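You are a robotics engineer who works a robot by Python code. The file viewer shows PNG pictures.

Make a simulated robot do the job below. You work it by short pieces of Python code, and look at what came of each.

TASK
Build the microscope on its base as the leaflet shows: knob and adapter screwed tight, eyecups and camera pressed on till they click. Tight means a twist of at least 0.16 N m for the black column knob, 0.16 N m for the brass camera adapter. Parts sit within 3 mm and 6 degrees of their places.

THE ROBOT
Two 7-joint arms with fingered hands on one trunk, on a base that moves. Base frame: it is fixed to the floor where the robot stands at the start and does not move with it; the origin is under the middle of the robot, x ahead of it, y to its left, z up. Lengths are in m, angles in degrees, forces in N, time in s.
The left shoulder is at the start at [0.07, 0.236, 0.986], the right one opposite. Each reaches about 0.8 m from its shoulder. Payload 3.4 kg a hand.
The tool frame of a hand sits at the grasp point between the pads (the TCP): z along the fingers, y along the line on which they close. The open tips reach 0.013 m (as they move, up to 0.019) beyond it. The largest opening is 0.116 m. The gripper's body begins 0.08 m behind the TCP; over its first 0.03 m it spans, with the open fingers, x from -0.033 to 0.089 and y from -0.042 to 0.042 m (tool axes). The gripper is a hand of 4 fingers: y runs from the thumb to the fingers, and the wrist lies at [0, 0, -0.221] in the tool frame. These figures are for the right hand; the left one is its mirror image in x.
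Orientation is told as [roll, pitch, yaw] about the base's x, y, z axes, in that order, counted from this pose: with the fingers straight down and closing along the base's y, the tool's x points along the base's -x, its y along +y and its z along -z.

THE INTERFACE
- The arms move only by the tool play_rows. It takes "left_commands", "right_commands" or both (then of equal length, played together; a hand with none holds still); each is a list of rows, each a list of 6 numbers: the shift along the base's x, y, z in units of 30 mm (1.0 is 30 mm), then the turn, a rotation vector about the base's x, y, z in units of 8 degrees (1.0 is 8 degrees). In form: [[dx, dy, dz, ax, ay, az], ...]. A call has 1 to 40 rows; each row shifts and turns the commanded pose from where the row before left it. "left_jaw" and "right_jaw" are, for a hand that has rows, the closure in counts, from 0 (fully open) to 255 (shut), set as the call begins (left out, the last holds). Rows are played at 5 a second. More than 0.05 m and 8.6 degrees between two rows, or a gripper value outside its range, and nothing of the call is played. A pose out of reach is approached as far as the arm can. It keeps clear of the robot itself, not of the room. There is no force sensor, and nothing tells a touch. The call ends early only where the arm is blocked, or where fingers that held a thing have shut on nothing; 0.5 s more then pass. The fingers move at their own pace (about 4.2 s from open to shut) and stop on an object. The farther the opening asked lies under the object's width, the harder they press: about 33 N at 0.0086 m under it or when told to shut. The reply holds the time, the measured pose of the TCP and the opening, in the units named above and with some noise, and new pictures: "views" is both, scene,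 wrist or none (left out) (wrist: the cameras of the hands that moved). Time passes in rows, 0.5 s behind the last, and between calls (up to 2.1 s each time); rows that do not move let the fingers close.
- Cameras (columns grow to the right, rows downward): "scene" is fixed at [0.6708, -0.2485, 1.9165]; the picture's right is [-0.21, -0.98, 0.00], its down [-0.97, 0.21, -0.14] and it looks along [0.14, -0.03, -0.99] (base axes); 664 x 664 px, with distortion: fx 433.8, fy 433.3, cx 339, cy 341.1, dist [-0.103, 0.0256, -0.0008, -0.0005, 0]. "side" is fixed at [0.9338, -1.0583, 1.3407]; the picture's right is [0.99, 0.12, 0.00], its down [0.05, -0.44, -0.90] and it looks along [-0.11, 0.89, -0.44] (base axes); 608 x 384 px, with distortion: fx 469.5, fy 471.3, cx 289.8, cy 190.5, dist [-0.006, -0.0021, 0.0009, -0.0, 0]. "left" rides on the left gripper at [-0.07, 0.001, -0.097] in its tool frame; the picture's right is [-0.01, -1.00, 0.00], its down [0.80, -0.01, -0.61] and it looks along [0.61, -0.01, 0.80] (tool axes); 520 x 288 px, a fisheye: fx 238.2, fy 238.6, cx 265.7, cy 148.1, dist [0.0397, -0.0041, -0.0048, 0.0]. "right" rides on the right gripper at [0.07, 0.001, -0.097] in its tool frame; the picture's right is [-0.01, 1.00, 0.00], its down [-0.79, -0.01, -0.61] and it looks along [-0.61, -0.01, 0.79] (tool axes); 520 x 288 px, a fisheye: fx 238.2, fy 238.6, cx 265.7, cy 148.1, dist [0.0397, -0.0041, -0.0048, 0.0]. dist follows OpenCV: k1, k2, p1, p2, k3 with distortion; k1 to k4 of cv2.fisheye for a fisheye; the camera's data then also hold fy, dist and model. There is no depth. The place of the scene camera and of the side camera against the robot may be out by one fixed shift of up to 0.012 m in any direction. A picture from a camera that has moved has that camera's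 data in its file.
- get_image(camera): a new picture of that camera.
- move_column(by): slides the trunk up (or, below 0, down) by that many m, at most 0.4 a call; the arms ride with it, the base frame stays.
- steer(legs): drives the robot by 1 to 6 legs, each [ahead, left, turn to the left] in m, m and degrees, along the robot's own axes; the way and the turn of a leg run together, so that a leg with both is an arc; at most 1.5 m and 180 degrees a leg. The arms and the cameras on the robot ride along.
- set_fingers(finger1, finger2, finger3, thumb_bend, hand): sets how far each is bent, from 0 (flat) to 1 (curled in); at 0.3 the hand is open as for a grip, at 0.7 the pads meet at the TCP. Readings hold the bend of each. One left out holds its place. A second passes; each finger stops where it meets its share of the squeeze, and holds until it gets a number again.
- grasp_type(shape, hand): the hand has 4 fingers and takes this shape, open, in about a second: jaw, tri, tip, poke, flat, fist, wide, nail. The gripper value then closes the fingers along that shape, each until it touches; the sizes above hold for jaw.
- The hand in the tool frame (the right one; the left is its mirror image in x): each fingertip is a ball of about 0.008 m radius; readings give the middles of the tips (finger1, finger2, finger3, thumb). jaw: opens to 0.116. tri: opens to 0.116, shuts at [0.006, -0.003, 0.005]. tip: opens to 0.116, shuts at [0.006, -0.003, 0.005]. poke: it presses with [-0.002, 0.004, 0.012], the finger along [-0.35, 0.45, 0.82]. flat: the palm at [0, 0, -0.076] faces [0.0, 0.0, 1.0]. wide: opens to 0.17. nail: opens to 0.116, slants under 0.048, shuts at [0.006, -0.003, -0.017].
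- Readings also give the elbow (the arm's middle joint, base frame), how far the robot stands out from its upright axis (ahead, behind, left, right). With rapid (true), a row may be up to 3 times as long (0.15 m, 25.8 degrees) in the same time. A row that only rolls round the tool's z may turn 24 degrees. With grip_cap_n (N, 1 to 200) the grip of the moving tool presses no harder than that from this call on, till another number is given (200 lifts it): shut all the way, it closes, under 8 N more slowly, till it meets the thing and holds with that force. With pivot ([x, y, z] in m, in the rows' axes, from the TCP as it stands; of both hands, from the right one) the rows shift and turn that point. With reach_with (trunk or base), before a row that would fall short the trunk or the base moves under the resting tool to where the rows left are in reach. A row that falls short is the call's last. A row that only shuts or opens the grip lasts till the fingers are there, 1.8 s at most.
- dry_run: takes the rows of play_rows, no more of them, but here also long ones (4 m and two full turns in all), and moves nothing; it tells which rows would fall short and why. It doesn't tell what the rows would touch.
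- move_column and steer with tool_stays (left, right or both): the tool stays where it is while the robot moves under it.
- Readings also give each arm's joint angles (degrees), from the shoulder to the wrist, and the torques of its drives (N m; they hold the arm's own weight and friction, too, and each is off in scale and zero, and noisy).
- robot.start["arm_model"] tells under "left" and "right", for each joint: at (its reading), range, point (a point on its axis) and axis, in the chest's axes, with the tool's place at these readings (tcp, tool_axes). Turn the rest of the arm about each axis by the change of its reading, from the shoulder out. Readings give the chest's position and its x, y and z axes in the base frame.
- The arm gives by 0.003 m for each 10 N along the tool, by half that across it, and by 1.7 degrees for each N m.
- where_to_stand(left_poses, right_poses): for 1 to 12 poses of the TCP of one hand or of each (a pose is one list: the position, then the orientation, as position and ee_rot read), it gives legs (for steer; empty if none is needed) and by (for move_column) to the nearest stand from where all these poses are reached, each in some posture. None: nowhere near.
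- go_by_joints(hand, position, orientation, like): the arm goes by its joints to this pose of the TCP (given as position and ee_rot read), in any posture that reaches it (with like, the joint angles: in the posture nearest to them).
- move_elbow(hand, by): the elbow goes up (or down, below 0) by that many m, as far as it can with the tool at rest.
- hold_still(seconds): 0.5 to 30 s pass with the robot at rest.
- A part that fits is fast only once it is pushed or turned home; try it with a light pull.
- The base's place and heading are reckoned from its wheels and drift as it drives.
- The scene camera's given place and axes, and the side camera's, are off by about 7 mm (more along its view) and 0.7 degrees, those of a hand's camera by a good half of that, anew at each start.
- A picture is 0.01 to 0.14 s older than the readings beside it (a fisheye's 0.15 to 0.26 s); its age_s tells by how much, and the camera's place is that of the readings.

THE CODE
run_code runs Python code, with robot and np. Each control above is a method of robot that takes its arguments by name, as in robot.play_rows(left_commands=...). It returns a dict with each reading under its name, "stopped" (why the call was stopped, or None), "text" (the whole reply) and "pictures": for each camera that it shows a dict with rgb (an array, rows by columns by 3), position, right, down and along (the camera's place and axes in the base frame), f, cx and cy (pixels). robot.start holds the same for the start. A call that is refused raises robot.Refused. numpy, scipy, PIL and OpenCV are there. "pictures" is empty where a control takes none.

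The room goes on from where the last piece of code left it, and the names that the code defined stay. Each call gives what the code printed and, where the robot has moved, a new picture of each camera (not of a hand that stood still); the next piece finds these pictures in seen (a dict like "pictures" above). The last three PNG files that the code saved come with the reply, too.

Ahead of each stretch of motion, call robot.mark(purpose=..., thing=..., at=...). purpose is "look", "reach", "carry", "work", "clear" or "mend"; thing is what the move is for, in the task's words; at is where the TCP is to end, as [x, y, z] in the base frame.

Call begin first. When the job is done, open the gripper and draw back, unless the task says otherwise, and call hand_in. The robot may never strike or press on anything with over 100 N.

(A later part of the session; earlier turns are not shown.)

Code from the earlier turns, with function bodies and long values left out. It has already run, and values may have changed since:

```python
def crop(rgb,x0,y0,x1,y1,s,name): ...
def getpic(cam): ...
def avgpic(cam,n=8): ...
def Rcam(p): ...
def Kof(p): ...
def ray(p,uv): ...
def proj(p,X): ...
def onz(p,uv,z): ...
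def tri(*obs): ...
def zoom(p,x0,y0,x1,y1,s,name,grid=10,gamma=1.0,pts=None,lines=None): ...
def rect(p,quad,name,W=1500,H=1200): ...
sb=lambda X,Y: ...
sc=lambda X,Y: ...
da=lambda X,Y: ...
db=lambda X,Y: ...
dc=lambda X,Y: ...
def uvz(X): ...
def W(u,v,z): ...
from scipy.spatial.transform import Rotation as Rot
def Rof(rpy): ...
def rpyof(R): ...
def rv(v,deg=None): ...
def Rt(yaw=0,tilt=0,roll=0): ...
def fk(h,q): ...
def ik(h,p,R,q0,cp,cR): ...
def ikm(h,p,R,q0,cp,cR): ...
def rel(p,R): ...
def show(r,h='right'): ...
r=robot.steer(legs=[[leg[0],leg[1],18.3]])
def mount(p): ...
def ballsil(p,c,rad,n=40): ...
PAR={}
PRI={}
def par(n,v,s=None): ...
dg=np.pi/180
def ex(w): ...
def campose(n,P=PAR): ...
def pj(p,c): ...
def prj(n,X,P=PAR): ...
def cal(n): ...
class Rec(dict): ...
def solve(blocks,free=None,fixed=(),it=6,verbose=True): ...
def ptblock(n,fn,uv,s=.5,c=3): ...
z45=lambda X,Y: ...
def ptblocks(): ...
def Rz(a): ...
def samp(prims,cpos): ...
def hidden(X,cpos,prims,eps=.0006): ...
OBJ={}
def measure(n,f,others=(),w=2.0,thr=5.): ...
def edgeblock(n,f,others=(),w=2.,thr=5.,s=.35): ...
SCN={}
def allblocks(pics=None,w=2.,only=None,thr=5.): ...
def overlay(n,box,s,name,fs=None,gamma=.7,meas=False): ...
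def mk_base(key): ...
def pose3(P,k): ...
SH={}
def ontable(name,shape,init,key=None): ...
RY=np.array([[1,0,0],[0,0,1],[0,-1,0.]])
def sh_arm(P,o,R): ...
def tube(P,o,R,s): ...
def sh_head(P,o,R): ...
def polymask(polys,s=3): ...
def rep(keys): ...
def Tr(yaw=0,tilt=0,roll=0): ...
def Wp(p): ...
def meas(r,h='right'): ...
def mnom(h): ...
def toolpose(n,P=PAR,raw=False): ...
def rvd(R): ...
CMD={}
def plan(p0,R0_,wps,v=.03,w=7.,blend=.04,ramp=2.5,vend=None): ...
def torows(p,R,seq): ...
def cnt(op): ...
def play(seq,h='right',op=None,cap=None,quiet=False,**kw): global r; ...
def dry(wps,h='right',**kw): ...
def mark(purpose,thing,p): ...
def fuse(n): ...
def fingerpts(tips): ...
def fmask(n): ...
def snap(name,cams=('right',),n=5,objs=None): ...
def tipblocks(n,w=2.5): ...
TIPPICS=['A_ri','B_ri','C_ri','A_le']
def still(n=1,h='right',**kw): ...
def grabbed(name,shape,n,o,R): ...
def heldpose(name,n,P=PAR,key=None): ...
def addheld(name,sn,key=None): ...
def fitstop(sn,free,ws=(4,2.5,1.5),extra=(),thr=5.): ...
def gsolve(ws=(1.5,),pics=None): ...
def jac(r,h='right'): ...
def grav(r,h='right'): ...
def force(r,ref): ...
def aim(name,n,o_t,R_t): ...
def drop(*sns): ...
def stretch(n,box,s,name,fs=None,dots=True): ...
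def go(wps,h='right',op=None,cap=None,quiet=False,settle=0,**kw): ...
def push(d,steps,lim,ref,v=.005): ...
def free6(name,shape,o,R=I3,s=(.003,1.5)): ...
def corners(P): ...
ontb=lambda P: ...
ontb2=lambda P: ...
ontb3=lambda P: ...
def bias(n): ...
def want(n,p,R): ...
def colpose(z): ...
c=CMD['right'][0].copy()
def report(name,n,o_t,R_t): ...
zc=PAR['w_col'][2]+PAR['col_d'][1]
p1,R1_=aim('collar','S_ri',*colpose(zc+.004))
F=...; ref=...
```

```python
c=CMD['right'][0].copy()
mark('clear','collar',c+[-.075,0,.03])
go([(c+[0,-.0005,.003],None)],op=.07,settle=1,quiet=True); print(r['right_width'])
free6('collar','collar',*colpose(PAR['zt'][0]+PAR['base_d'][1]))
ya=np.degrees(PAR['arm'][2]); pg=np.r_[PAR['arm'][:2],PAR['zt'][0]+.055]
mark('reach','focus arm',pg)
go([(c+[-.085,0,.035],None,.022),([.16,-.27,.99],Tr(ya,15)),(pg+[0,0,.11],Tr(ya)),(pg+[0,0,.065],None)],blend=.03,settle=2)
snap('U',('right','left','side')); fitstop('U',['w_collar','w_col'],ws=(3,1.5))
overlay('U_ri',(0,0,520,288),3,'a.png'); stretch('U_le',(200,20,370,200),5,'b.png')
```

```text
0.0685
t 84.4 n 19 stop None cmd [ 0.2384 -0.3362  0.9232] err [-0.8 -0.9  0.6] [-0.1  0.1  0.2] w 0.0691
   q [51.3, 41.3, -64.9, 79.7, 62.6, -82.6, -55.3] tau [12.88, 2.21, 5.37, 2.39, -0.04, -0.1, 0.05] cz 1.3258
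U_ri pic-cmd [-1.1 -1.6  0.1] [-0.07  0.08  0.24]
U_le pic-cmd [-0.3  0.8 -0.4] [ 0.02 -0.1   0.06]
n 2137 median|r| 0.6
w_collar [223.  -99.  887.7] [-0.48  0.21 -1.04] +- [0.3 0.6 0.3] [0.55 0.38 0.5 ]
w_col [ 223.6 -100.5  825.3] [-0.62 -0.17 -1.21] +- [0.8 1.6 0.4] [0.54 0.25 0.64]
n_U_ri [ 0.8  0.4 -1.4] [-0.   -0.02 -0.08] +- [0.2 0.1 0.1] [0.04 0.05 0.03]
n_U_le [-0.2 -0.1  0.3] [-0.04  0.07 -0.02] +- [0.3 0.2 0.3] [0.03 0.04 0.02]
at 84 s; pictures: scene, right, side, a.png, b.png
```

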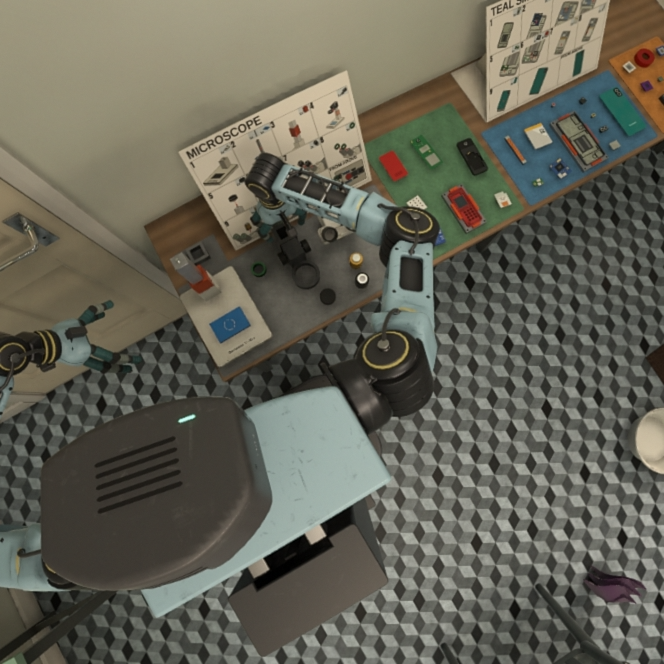

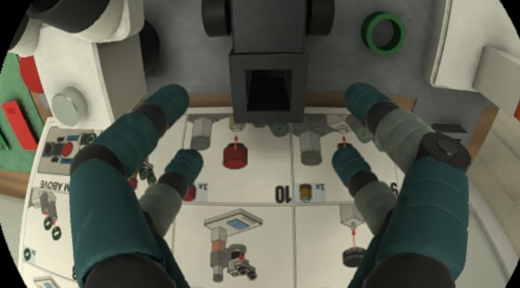

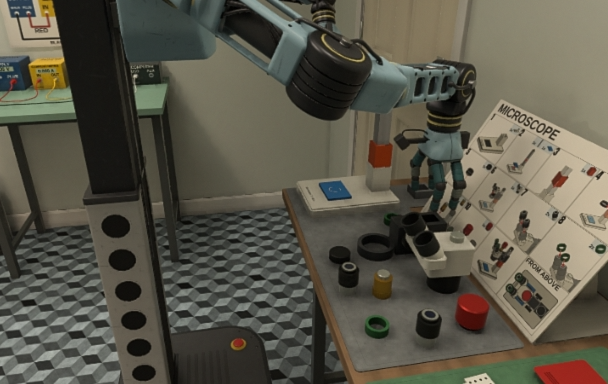

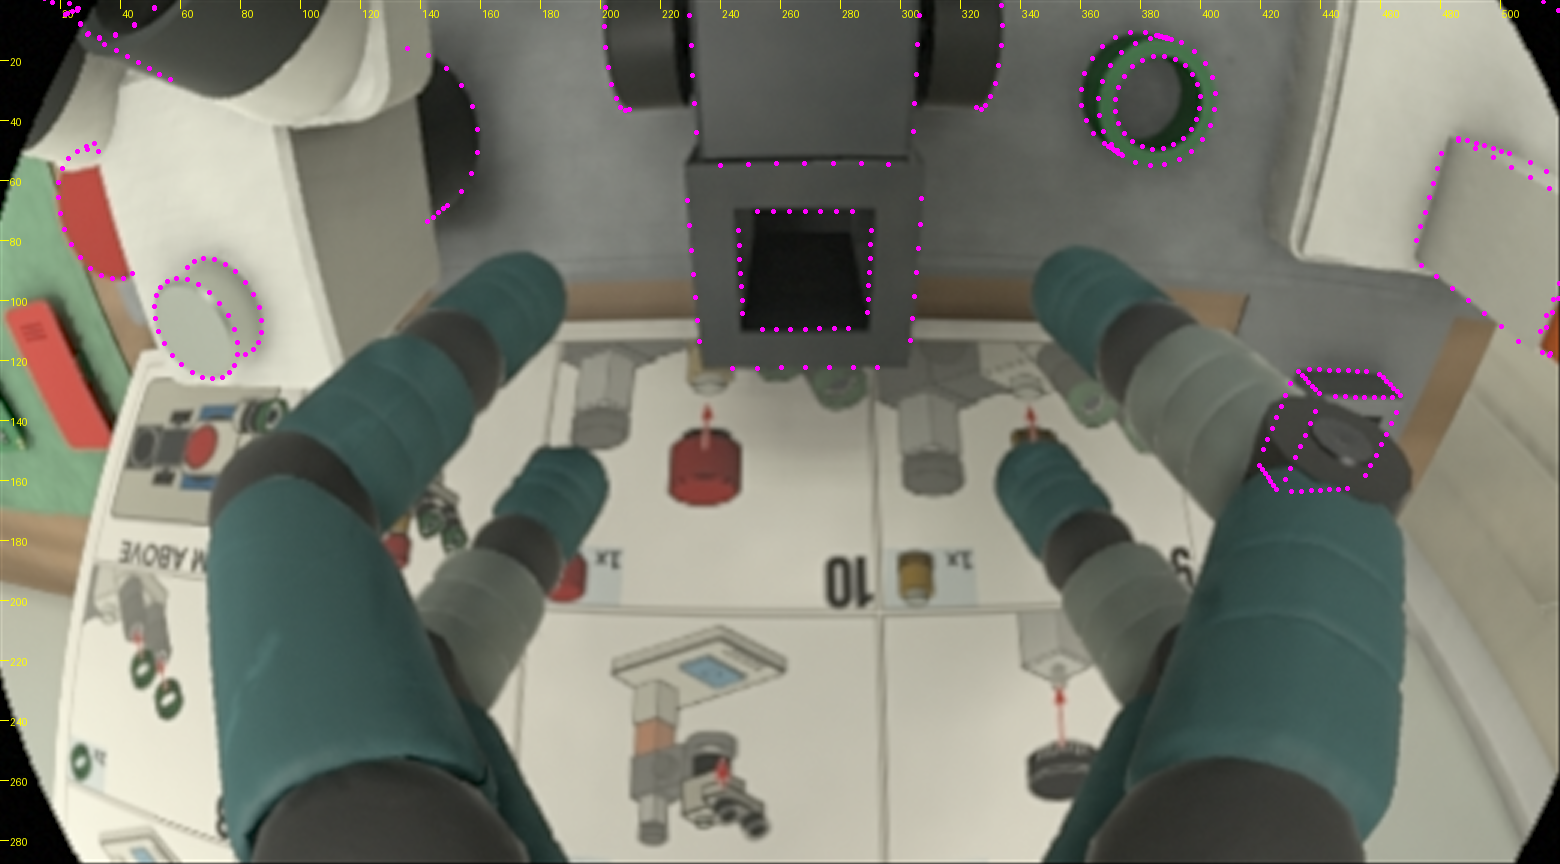

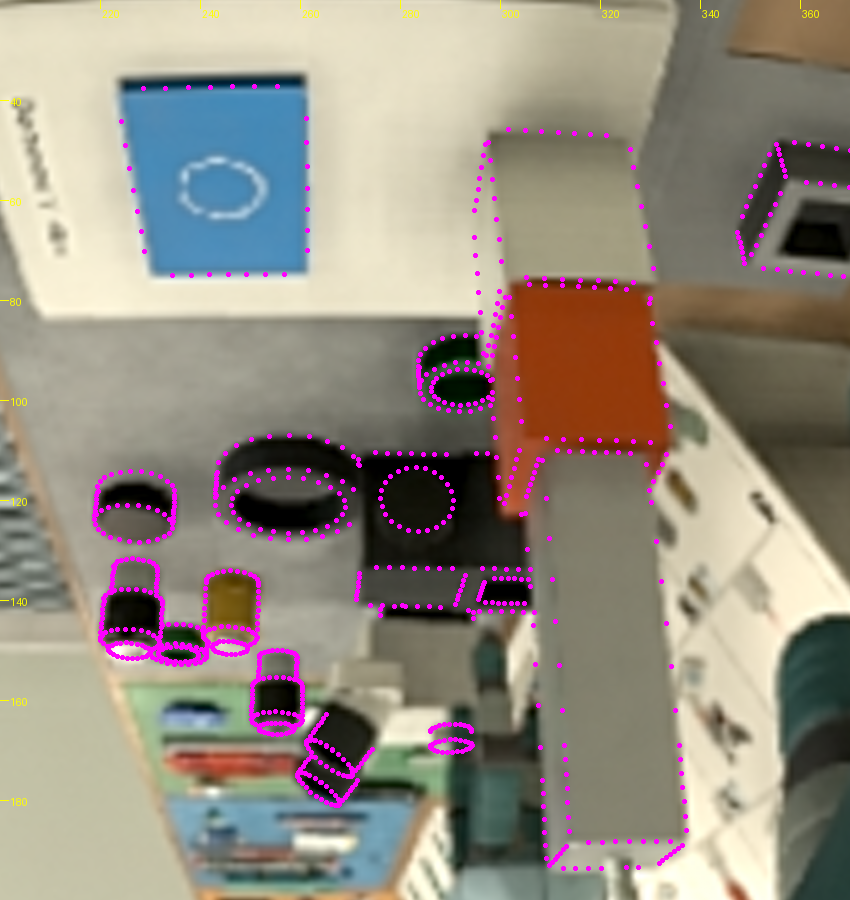

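```python
q=cal('U_ri'); print(onz(q,[(143,32),(130,38)],.865),onz(q,[(143,32),(130,38)],.885))
qs=cal('S0'); qd=cal('D0'); qb=cal('B_ri'); qa=cal('A_ri')
TL=tri((qs,(178.3,151)),(qd,(501,99.3)),(qb,(592/3,792/3)),(qa,(932/3,857/3)))[0]
BL=tri((qs,(235.5,250)),(qb,(735/3,247/3)),(qa,(913/3,382/3)))[0]; BR=tri((qs,(371.5,180)),(qd,(532,344)),(qb,(153/3,86/3)))[0]; print(TL,BL,BR)
xa=(BL-BR)/np.linalg.norm(BL-BR); yv=TL-BL; yv-=xa*(yv@xa); Hh=np.linalg.norm(yv); yv/=Hh
par('w_leaf',np.r_[(BL+BR)/2+yv*Hh/2,Rot.from_matrix(np.stack([xa,yv,np.cross(xa,yv)],1)).as_rotvec()],[.005]*3+[2*dg]*3); par('leaf_d',[np.linalg.norm(BL-BR)/2,Hh/2],.004)
_samp0=samp
def samp(prims,cpos):
    if prims[0][0]=='pts': return prims[0][1],prims[0][2]
    return _samp0(prims,cpos)
_l=np.linspace(-.96,.96,30); _LP=np.array([[t,1,0] for t in _l]+[[s,t,0] for s in(1,-1) for t in _l]); _LT=np.array([[1,0,0]]*30+[[0,1,0]]*60,float)
def leaf(P):
    w=P['w_leaf'];R=ex(w[3:]); return [('pts',w[:3]+(_LP*np.r_[P['leaf_d'],0])@R.T,_LT@R.T,None,'o')]
OBJ['leaf']=leaf
for n in SCN: SCN[n].append(leaf)
PAR['head_d'][11:14]=[27*dg,.0175,.0145]; PRI['head_d'][0][11:14]=[27*dg,.0175,.0145]
PAR['arm_d'][1]=.015
TIPPICS.append('U_ri')
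gsolve((2,1.5,1.5)); rep(['m_right','base','zt','w_col','col_d','arm','arm_d','head','head_d','n_U_ri','n_S_ri','w_leaf','leaf_d'])
```

```text
[[ 0.1905 -0.4145  0.865 ]
 [ 0.1926 -0.4251  0.865 ]] [[ 0.1883 -0.4038  0.885 ]
 [ 0.1901 -0.413   0.885 ]]
[ 0.439  -0.2148  1.0652] [ 0.2878 -0.2074  0.8057] [ 0.2696 -0.6277  0.8035]
n 18907 median|r| 0.54
n 18527 median|r| 0.51
n 18507 median|r| 0.5
m_right [-1.2  0.8  8.6] [-0.17  0.2   0.19] +- [0.1 0.1 0.2] [0.04 0.04 0.03]
base [223.4 -98.7  -8.8]
zt [803.]
w_col [222.8 -98.6 825. ] [ 0.09  0.12 -1.  ] +- [0.3 0.5 0.4] [0.14 0.09 0.26]
col_d [ 14.8 225.7   3.   12. ]
arm [ 238.  -336.3  -37.9]
arm_d [  24.9   14.5   64.1  -49.6   25.4   22.2   63.2 -110.    36.8   28.9   19.2   17.1   36.8   41.5]
head [ 207.5 -461.3 -114.2]
head_d [ 28.2  35.   94.5  35.   25.   12.   12.  104.1 -62.7  31.8 122.6 516.9  18.   14.9]
n_U_ri [ 0.5  0.5 -1.3] [-0.04 -0.05 -0.08] +- [0.2 0.2 0.2] [0.04 0.05 0.03]
n_S_ri [ 0.6  0.1 -0.2] [-0.02  0.    0.  ] +- [0.3 0.2 0.2] [0.07 0.07 0.07]
w_leaf [ 353.4 -420.8  935.2] [92.5  88.29 50.91] +- [1.6 0.3 2.7] [0.05 0.06 0.05]
leaf_d [210.3 150.4]
at 84 s; pictures: none, as the robot has not moved
```

```python
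ya=np.degrees(PAR['arm'][2]); pg=np.r_[PAR['arm'][:2],PAR['zt'][0]+.0555]
p1,R1_=want('U_ri',pg,Tr(ya)); p1[2]=pg[2]+.0005
go([(p1+[0,0,.04],R1_),(p1,None)],op=.062,v=.015,blend=.015); ref=r
still(1,op=0,cap=33); print(r['right_fingertips'],force(r,ref))
snap('V',('right',),n=3); fitstop('V',[],ws=(3,1.5)); drop('V')
grabbed('arm','arm','V_ri',*pose3(PAR,'arm'))
zcol=PAR['zt'][0]+PAR['base_d'][1]+PAR['collar_d'][2]
mark('carry','focus arm',aim('arm','V_ri',*colpose(zcol))[0])
c=CMD['right'][0].copy()
go([(c+[-.003,0,.04],None)],v=.012,settle=1); print(r['right_fingertips'],force(r,ref))
snap('W',('right','left','side'),n=3); addheld('arm','W'); fitstop('W',['h_arm']); print(rvd(heldpose('arm','W_ri')[1]))
overlay('W_ri',(120,0,400,240),3,'a.png'); drop('W')
```

```text
t 86.1 n 6 stop None cmd [ 0.2384 -0.335   0.859 ] err [-0.7 -0.9  0.4] [-0.1  0.1  0. ] w 0.0608
   q [47.5, 35.8, -66.6, 69.1, 59.7, -74.9, -58.3] tau [11.89, 1.98, 4.67, 2.52, -0.05, 0.03, -0.02] cz 1.3258
t 87.5 n 1 stop None cmd [ 0.2384 -0.335   0.859 ] err [-0.8 -1.2 -0. ] [-0.   0.1  0. ] w 0.0444
   q [47.5, 35.8, -66.6, 69.1, 59.8, -74.7, -58.4] tau [12.73, 2.33, 5.05, 3.02, 0.21, 0.01, 0.03] cz 1.3258
[[0.0194, 0.0295, 0.0051], [-0.0187, 0.0288, 0.0053], [-0.0189, -0.0298, 0.0045], [0.0195, -0.0301, 0.004]] [-1.01 -0.09  2.54  0.17 -0.05 -0.05]
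V_ri pic-cmd [-1.3 -1.2  0.2] [-0.01  0.12  0.08]
n 213 median|r| 0.84
n_V_ri [ 0.9  0.4 -1. ] [-0.09  0.04 -0.05] +- [0.1 0.1 0.1] [0.03 0.05 0.03]
t 88.9 n 6 stop None cmd [ 0.2354 -0.335   0.899 ] err [ 0.3 -0.8 -1.1] [-0.1 -0.4 -0.2] w 0.0444
   q [49.0, 39.7, -65.0, 77.3, 60.7, -79.8, -55.4] tau [14.77, 2.95, 6.59, 3.41, 0.16, -0.26, 0.0] cz 1.3261
[[0.0194, 0.0295, 0.0051], [-0.0187, 0.0288, 0.0053], [-0.0189, -0.0298, 0.0045], [0.0195, -0.0301, 0.004]] [-1.98 -0.83  7.93  0.17  0.02 -0.02]
W_ri pic-cmd [ 0.2 -0.3 -0.8] [-0.12 -0.26 -0.08]
W_le pic-cmd [ 0.   0.5 -0.5] [ 0.03 -0.09  0.06]
n 2097 median|r| 0.62
h_arm [-1.  -0.7 55.2] [ 0.62 -0.86  0.07] +- [0.1 0.3 0.1] [0.22 0.12 0.13]
n_W_ri [ 0.7  0.5 -0.6] [-0.03  0.    0.02] +- [0.2 0.2 0.1] [0.05 0.06 0.03]
n_W_le [-0.3 -0.1  0.3] [-0.08  0.05 -0.03] +- [0.2 0.2 0.2] [0.02 0.03 0.02]
[-0.6803 -1.269  -2.3253]
at 89 s; pictures: scene, right, side, a.png
```

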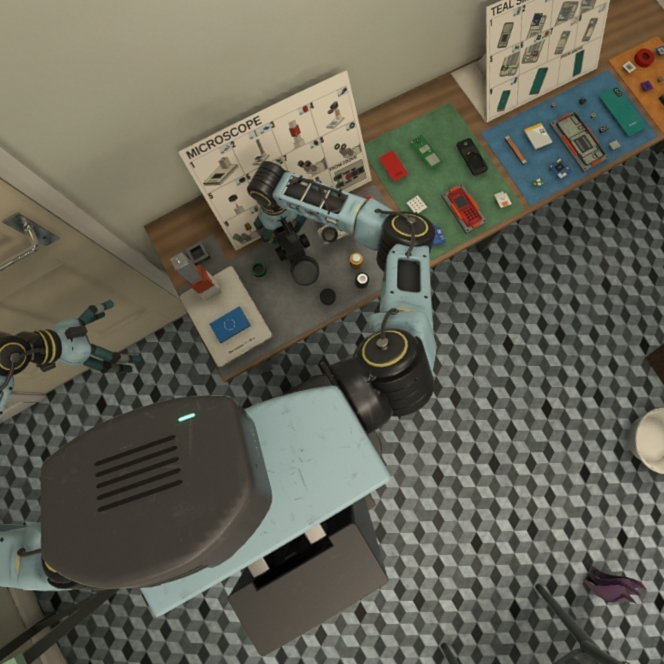

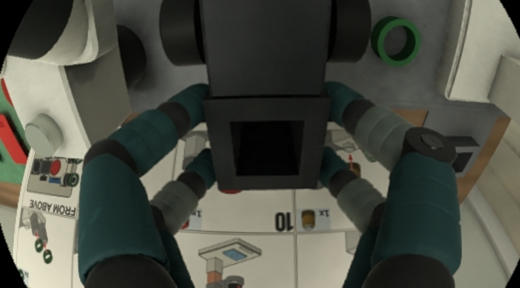

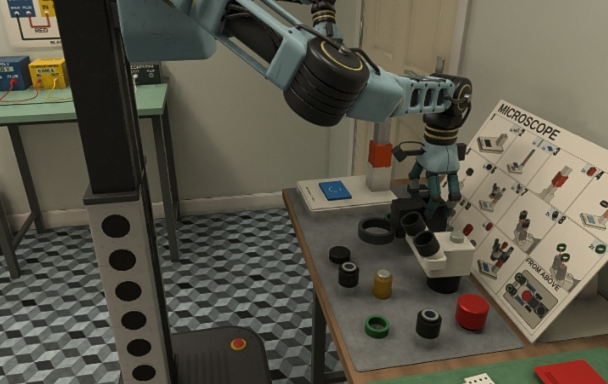

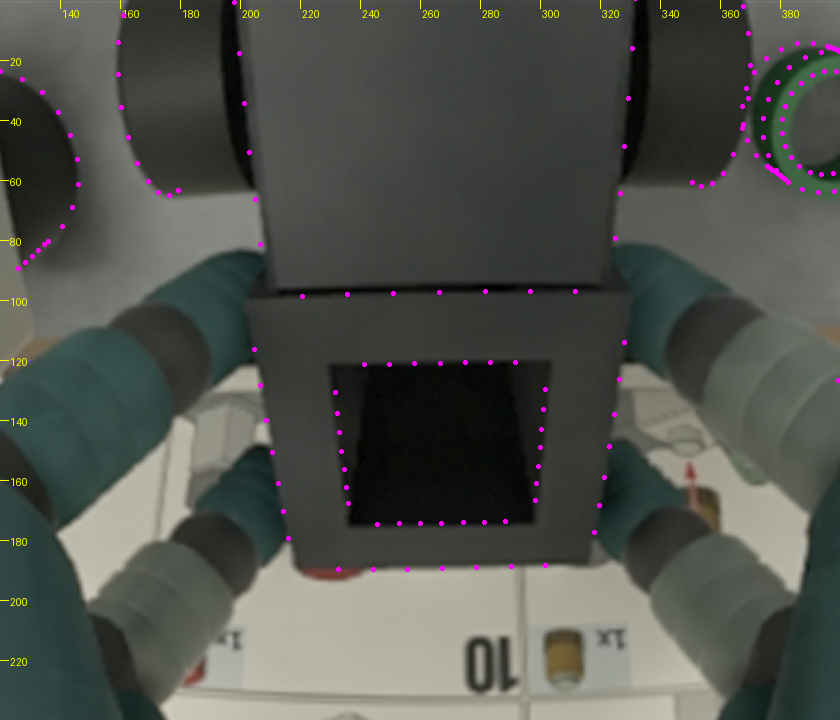

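```python
def sh_arm(P,o,R):
    d=P['arm_d']
    return [('box',o,R,(d[0],d[0],0,d[2]),'tbs'),('box',o,R,(d[1],d[1],0,d[2]),'to'),('box',o+R[:,0]*d[3],R,(d[4],d[5],0,d[6]),'tb'),
      ('cyl',o+R[:,0]*d[7],R,(d[8],0,d[10]),'tbs'),('cyl',o+R[:,0]*d[7],R,(d[9],0,d[10]),'to'),('cyl',o+R[:,0]*d[3]+R[:,2]*d[12],R@RY,(d[11],-d[13],d[13]),'tb')]
SH['arm']=sh_arm
zc=PAR['w_col'][2]+PAR['col_d'][1]
p1,R1_=aim('arm','W_ri',*colpose(zc+.007)); c=CMD['right'][0].copy()
go([(c+[-.005,0,.11],None,.025),(p1+[0,-.09,.03],R1_),(p1+[0,0,.032],None,.02),(p1,None,.01)],blend=.025,settle=3); ref=r
snap('X',('right','left','side','scene')); addheld('arm','X'); fitstop('X',['h_arm'],ws=(3,2,1.5))
report('arm','X_ri',*colpose(zc))
stretch('X_ri',(0,0,520,288),2.6,'a.png'); stretch('X_le',(180,150,380,270),5,'b.png'); stretch('X_si',(310,55,415,125),8,'c.png')
```

```text
t 94.0 n 22 stop None cmd [ 0.2225 -0.099   1.1141] err [-1.7 -0.4 -0.2] [-0.1 -0.2  0.3] w 0.0443
   q [82.5, 14.1, -77.6, 79.5, 82.2, -98.7, -26.0] tau [16.46, 0.05, 7.79, 1.66, 0.26, -0.18, 0.05] cz 1.3237
X_ri pic-cmd [-1.5 -0.4 -0.3] [-0.04 -0.14  0.28]
X_le pic-cmd [-1.3  1.3 -0.4] [-0.1  -0.07  0.  ]
n 3250 median|r| 0.58
h_arm [-0.8 -0.6 55.1] [ 0.37 -0.81 -0.06] +- [0.1 0.2 0.1] [0.16 0.09 0.11]
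n_X_ri [ 1.3  0.2 -0.6] [-0.02 -0.03 -0.07] +- [0.2 0.2 0.2] [0.02 0.04 0.03]
n_X_le [0.5 0.2 0.6] [ 0.05 -0.01  0.07] +- [0.2 0.2 0.2] [0.02 0.03 0.02]
offset in target frame [-1.2 -0.2  7.5] rot [0.33 0.14 0.4 ]
at 94 s; pictures: scene, right, side, a.png, b.png, c.png
```

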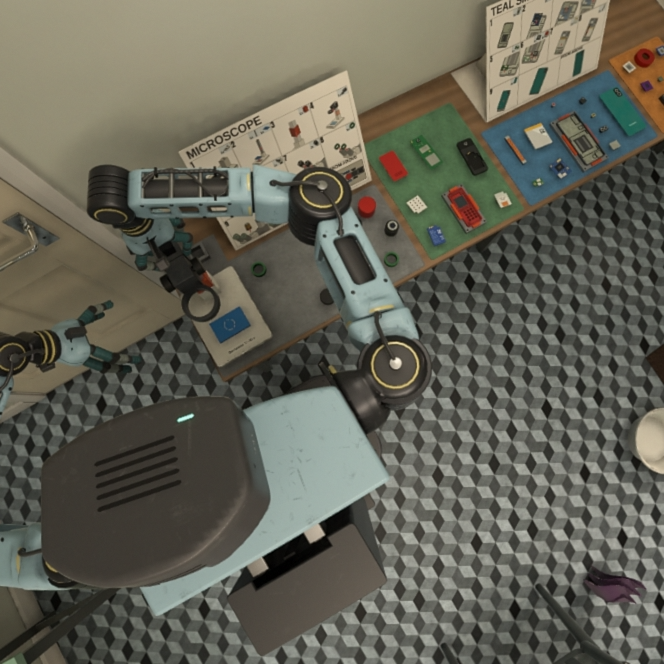

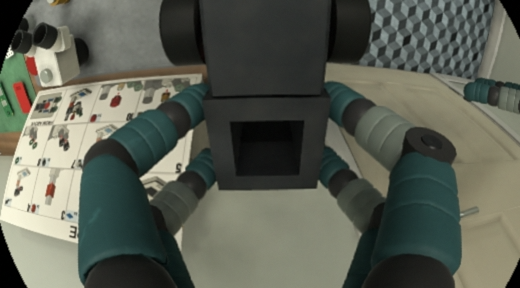

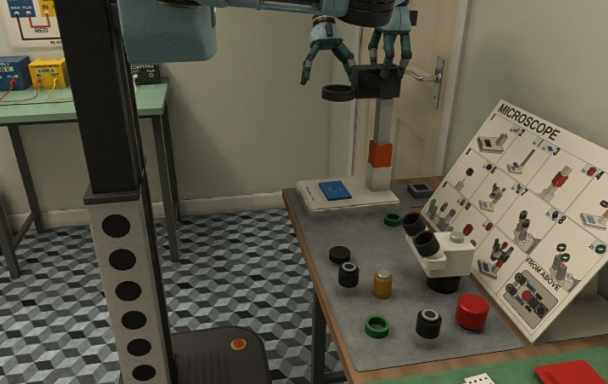

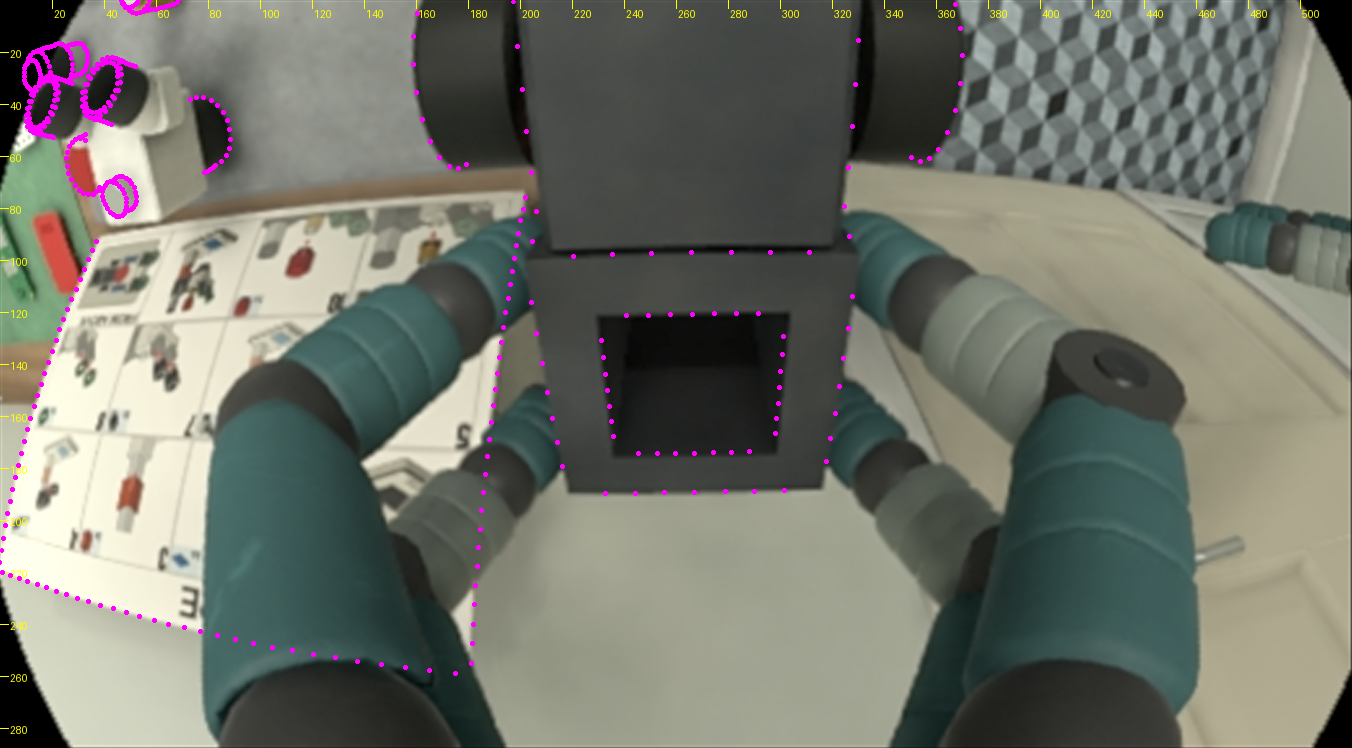

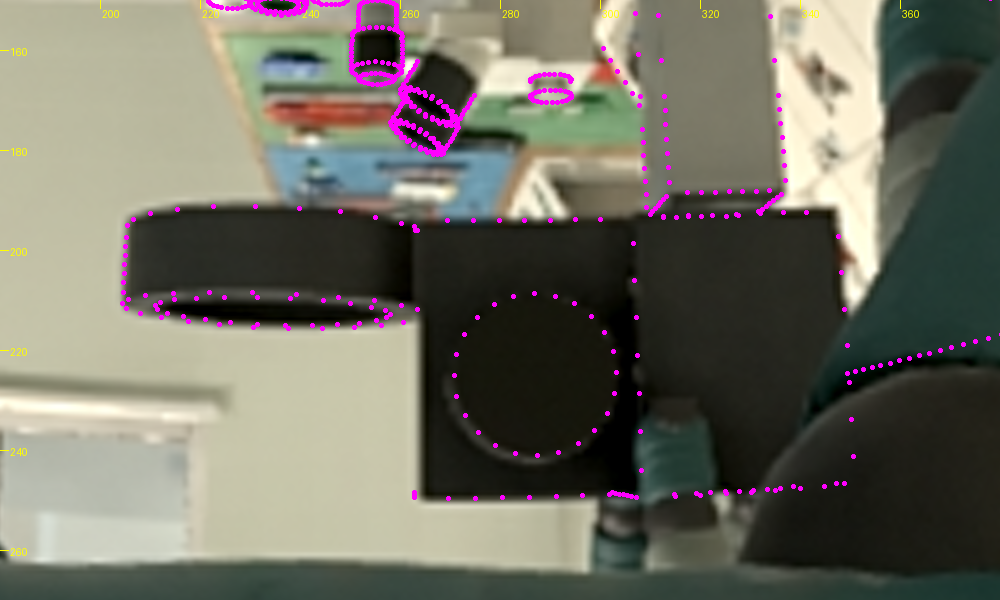

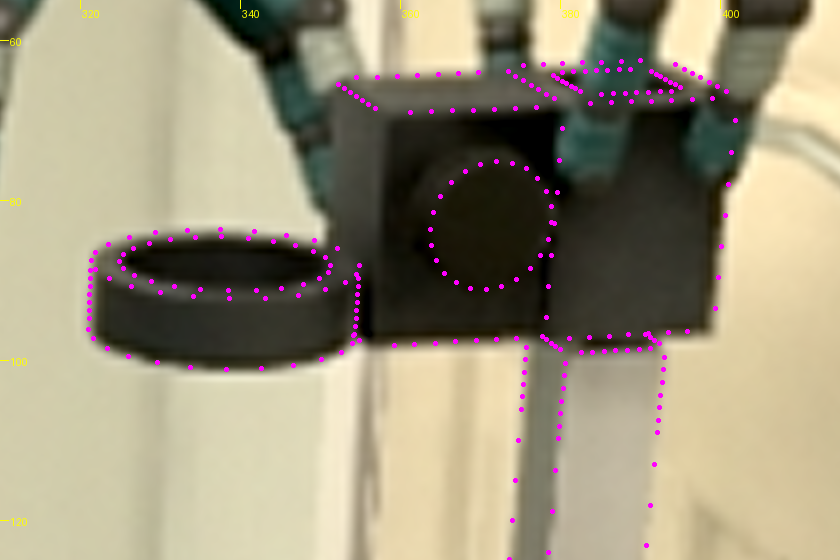

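```python
gsolve((1.5,)); rep(['w_col','h_arm','n_X_ri','arm_d']); zc=PAR['w_col'][2]+PAR['col_d'][1]; report('arm','X_ri',*colpose(zc))
o_t,R_t=colpose(zc+.004)
p1,R1_=aim('arm','X_ri',o_t,Rz(.25*dg)@R_t)
go([(p1,R1_),(p1-[0,0,.009],None)],v=.003,blend=.001); F=force(r,ref); print(F)
if F[2]>-4:
    go([(CMD['right'][0]+[0,0,-.015],None)],v=.006); F=force(r,ref); print(F,r['right_fingertips'])
```

```text
n 21803 median|r| 0.51
w_col [222.6 -98.6 824.8] [ 0.09  0.12 -1.03] +- [0.3 0.5 0.4] [0.13 0.08 0.25]
h_arm [-0.9 -0.6 55.4] [ 0.48 -0.76 -0.05] +- [0.2 0.2 0.3] [0.16 0.1  0.11]
n_X_ri [ 1.1  0.2 -0.6] [-0.01 -0.04 -0.05] +- [0.2 0.2 0.2] [0.04 0.05 0.04]
arm_d [  24.9   14.7   64.2  -49.6   25.2   22.1   63.3 -110.    36.8   28.9   19.3   17.1   36.9   41.5]
offset in target frame [-1.2 -0.2  7.3] rot [0.22 0.18 0.43]
t 95.5 n 6 stop None cmd [ 0.2235 -0.0986  1.1018] err [-1.   0.8 -0.7] [0.1 0.2 0.4] w 0.0444
   q [81.3, 14.0, -78.3, 79.2, 81.2, -97.5, -26.3] tau [15.66, -0.01, 7.47, 1.67, 0.22, -0.13, 0.02] cz 1.3237
[ 0.25  0.14 -1.6   0.01 -0.    0.03]
t 96.8 n 5 stop None cmd [ 0.2235 -0.0986  1.0868] err [-0.2  0.3  0. ] [0.1 0.1 0.4] w 0.0444
   q [79.9, 14.1, -79.0, 79.0, 80.1, -96.1, -26.6] tau [15.58, -0.07, 7.46, 1.82, 0.17, -0.11, 0.05] cz 1.3237
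[ 0.24  0.22 -1.74 -0.02 -0.05  0.  ] [[0.0194, 0.0295, 0.0051], [-0.0189, 0.0286, 0.0041], [-0.0189, -0.0298, 0.0045], [0.0195, -0.0301, 0.004]]
at 97 s; pictures: scene, right, side
```

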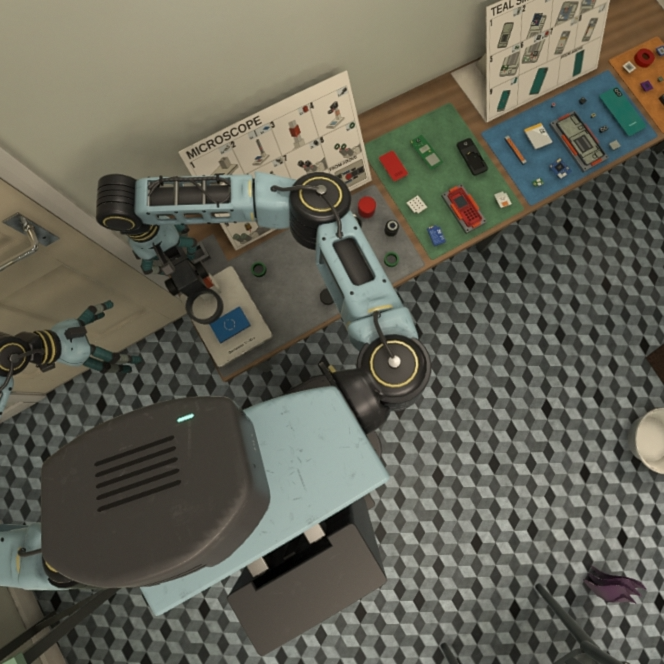

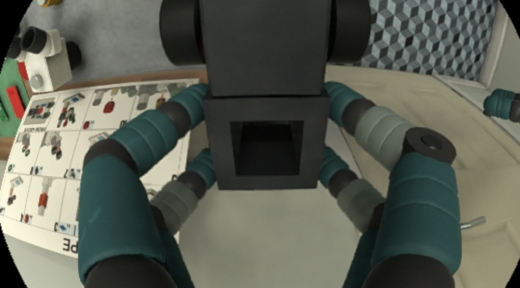

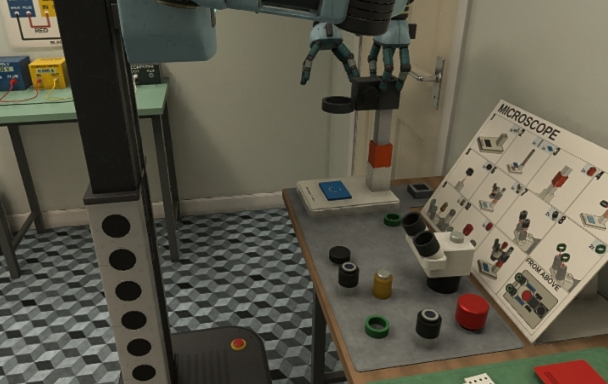

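```python
go([(CMD['right'][0]+[-.0002,-.0002,-.083],None)],v=.012); F=force(r,ref); print(F)
if F[2]>-6: ref=r; push([0,0,-1],[.009,.003],9,ref)
print(r['right_fingertips'])
snap('Y',('right','left','side'),n=4); addheld('arm','Y'); fitstop('Y',['h_arm']); report('arm','Y_ri',*colpose(zcol))
stretch('Y_le',(180,40,370,210),5,'b.png'); stretch('Y_ri',(170,90,370,288),4,'a.png'); drop('X','Y')
```

```text
t 98.9 n 9 stop None cmd [ 0.2233 -0.0988  1.0038] err [-0.3 -0.5 -0.3] [0.1 0.2 0.5] w 0.0444
   q [72.3, 13.2, -83.0, 75.3, 74.0, -88.1, -28.8] tau [15.63, -0.35, 7.14, 2.14, 0.13, -0.1, 0.0] cz 1.3237
[ 0.61  0.15 -1.81 -0.01 -0.01  0.05]
cmd [ 0.2233 -0.0988  0.9948] err [-1.2 -0.6  2.6] F [-1.09  1.36 -9.87 -0.18  0.05  0.  ] w 0.0444
[[0.0194, 0.0295, 0.0051], [-0.0189, 0.0286, 0.0041], [-0.0189, -0.0298, 0.0045], [0.0195, -0.0301, 0.004]]
Y_ri pic-cmd [-1.1 -0.3  3.6] [ 0.07 -0.04  0.45]
Y_le pic-cmd [-0.7  1.3 -0.3] [-0.06 -0.15  0.01]
n 2050 median|r| 0.56
h_arm [-1.3 -0.8 55.9] [ 0.64 -0.87  0.07] +- [0.1 0.3 0.2] [0.19 0.12 0.16]
n_Y_ri [0.6 0.  0.1] [ 0.03 -0.01 -0.04] +- [0.2 0.1 0.1] [0.03 0.04 0.04]
n_Y_le [-0.1 -0.1  0.4] [-0.02  0.06  0.02] +- [0.2 0.2 0.2] [0.02 0.04 0.02]
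offset in target frame [ 0.2 -0.4  1.3] rot [-0.01  0.03  0.32]
at 100 s; pictures: scene, right, side, b.png, a.png
```

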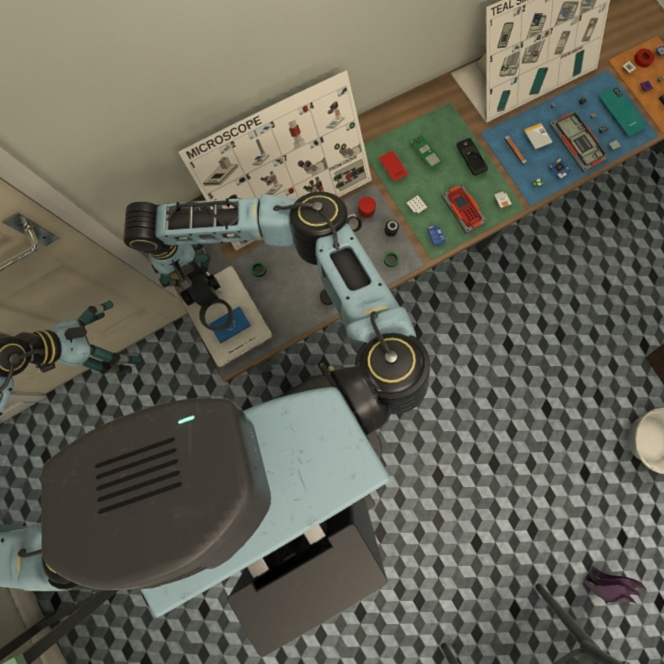

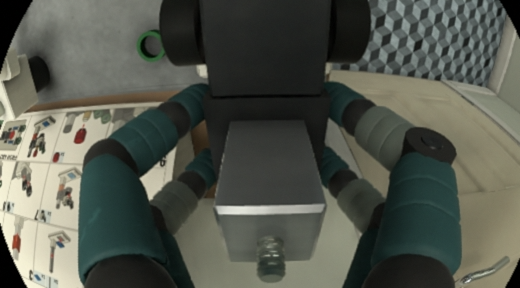

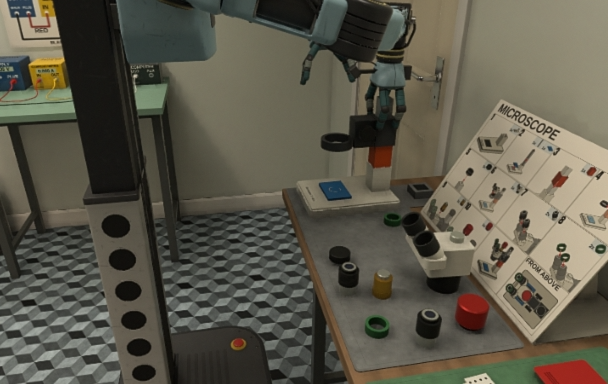

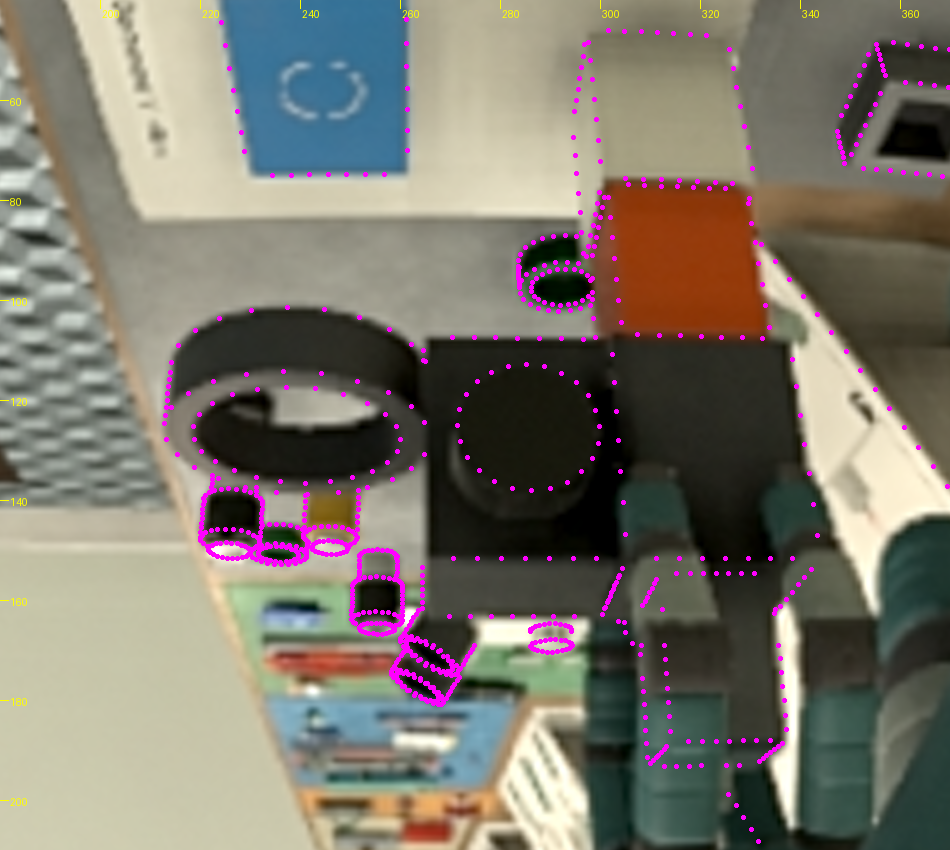

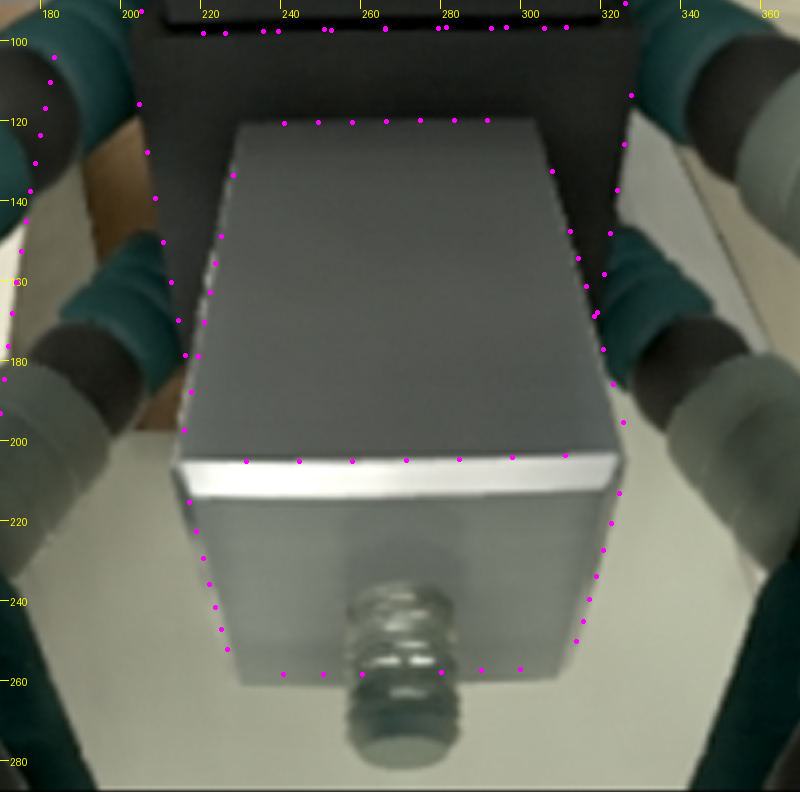

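```python
q=cal('Y_ri'); o_,R_=colpose(1.052)
for px in [(270.6,278),(270.3,241)]:
    d=ray(q,px); s=(o_[0]-q['position'][0])/d[0]; print(q['position']+s*d)
c=CMD['right'][0].copy(); o,R=heldpose('arm','Y_ri')
mark('clear','focus arm',np.r_[c[:2],1.10])
go([(c+[0,0,.003],None)],op=.064,settle=1,quiet=True); print(r['right_width'])
free6('arm','arm',o,R)
pg=np.r_[PAR['knob'][:2],PAR['zt'][0]+.016]
go([(np.r_[c[:2],1.12],None,.025),([.14,-.16,1.10],Tr(30))],blend=.03,settle=1,op=.046)
snap('Z',('right','left','side','scene')); fitstop('Z',['w_arm'])
mark('reach','knob',pg)
go([(pg+[0.01,0.03,.19],Tr(90)),(pg+[0,0,.10],Tr(100)),(pg+[0,0,.045],None)],blend=.05,settle=2)
snap('AA',('right',)); fitstop('AA',[],ws=(3,1.5)); TIPPICS.append('AA_ri')
overlay('Z_ri',(60,0,460,288),3,'a.png'); stretch('AA_ri',(160,0,380,200),4,'b.png'); stretch('U_le',(205,100,260,160),12,'c.png',dots=False)
```

```text
[ 0.2231 -0.0995  1.0643]
[ 0.2231 -0.0992  1.0524]
0.0632
t 103.5 n 12 stop None cmd [ 0.14 -0.16  1.1 ] err [-1.8  0.7 -1.3] [ 0.2 -0.1  0. ] w 0.0448
   q [78.3, 33.3, -78.2, 110.5, 82.4, -98.0, -45.2] tau [11.52, 0.63, 5.99, 1.27, 0.05, -0.06, 0.05] cz 1.3257
Z_ri pic-cmd [-1.5  0.4 -0.9] [ 0.16 -0.12  0.  ]
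Z_le pic-cmd [-0.4  1.7 -1. ] [-0.13 -0.07  0.04]
n 3037 median|r| 0.6
w_arm [223.1 -98.7 942.5] [ 0.15 -0.37 -0.56] +- [0.1 0.2 0.2] [0.16 0.1  0.1 ]
n_Z_ri [ 1.  -0.3  0.8] [ 0.09 -0.14 -0.06] +- [0.2 0.2 0.2] [0.03 0.04 0.03]
n_Z_le [ 0.2 -0.8  0.7] [ 0.    0.07 -0.05] +- [0.2 0.2 0.2] [0.02 0.03 0.02]
t 107.8 n 17 stop None cmd [ 0.0464 -0.3493  0.8639] err [ 0.1  0.3 -0. ] [ 0.   0.3 -0.1] w 0.0447
   q [53.7, 67.3, -97.7, 116.7, 55.9, -61.4, -131.6] tau [7.62, 3.36, 4.57, 2.35, 0.01, -0.04, -0.01] cz 1.3249
AA_ri pic-cmd [ 0.7  0.3 -0.1] [ 0.11  0.3  -0.06]
n 82 median|r| 0.42
n_AA_ri [-1.1 -0.4  0.5] [0.01 0.04 0.02] +- [0.2 0.2 0.3] [0.06 0.05 0.04]
at 108 s; pictures: scene, right, side, a.png, b.png, c.png
```

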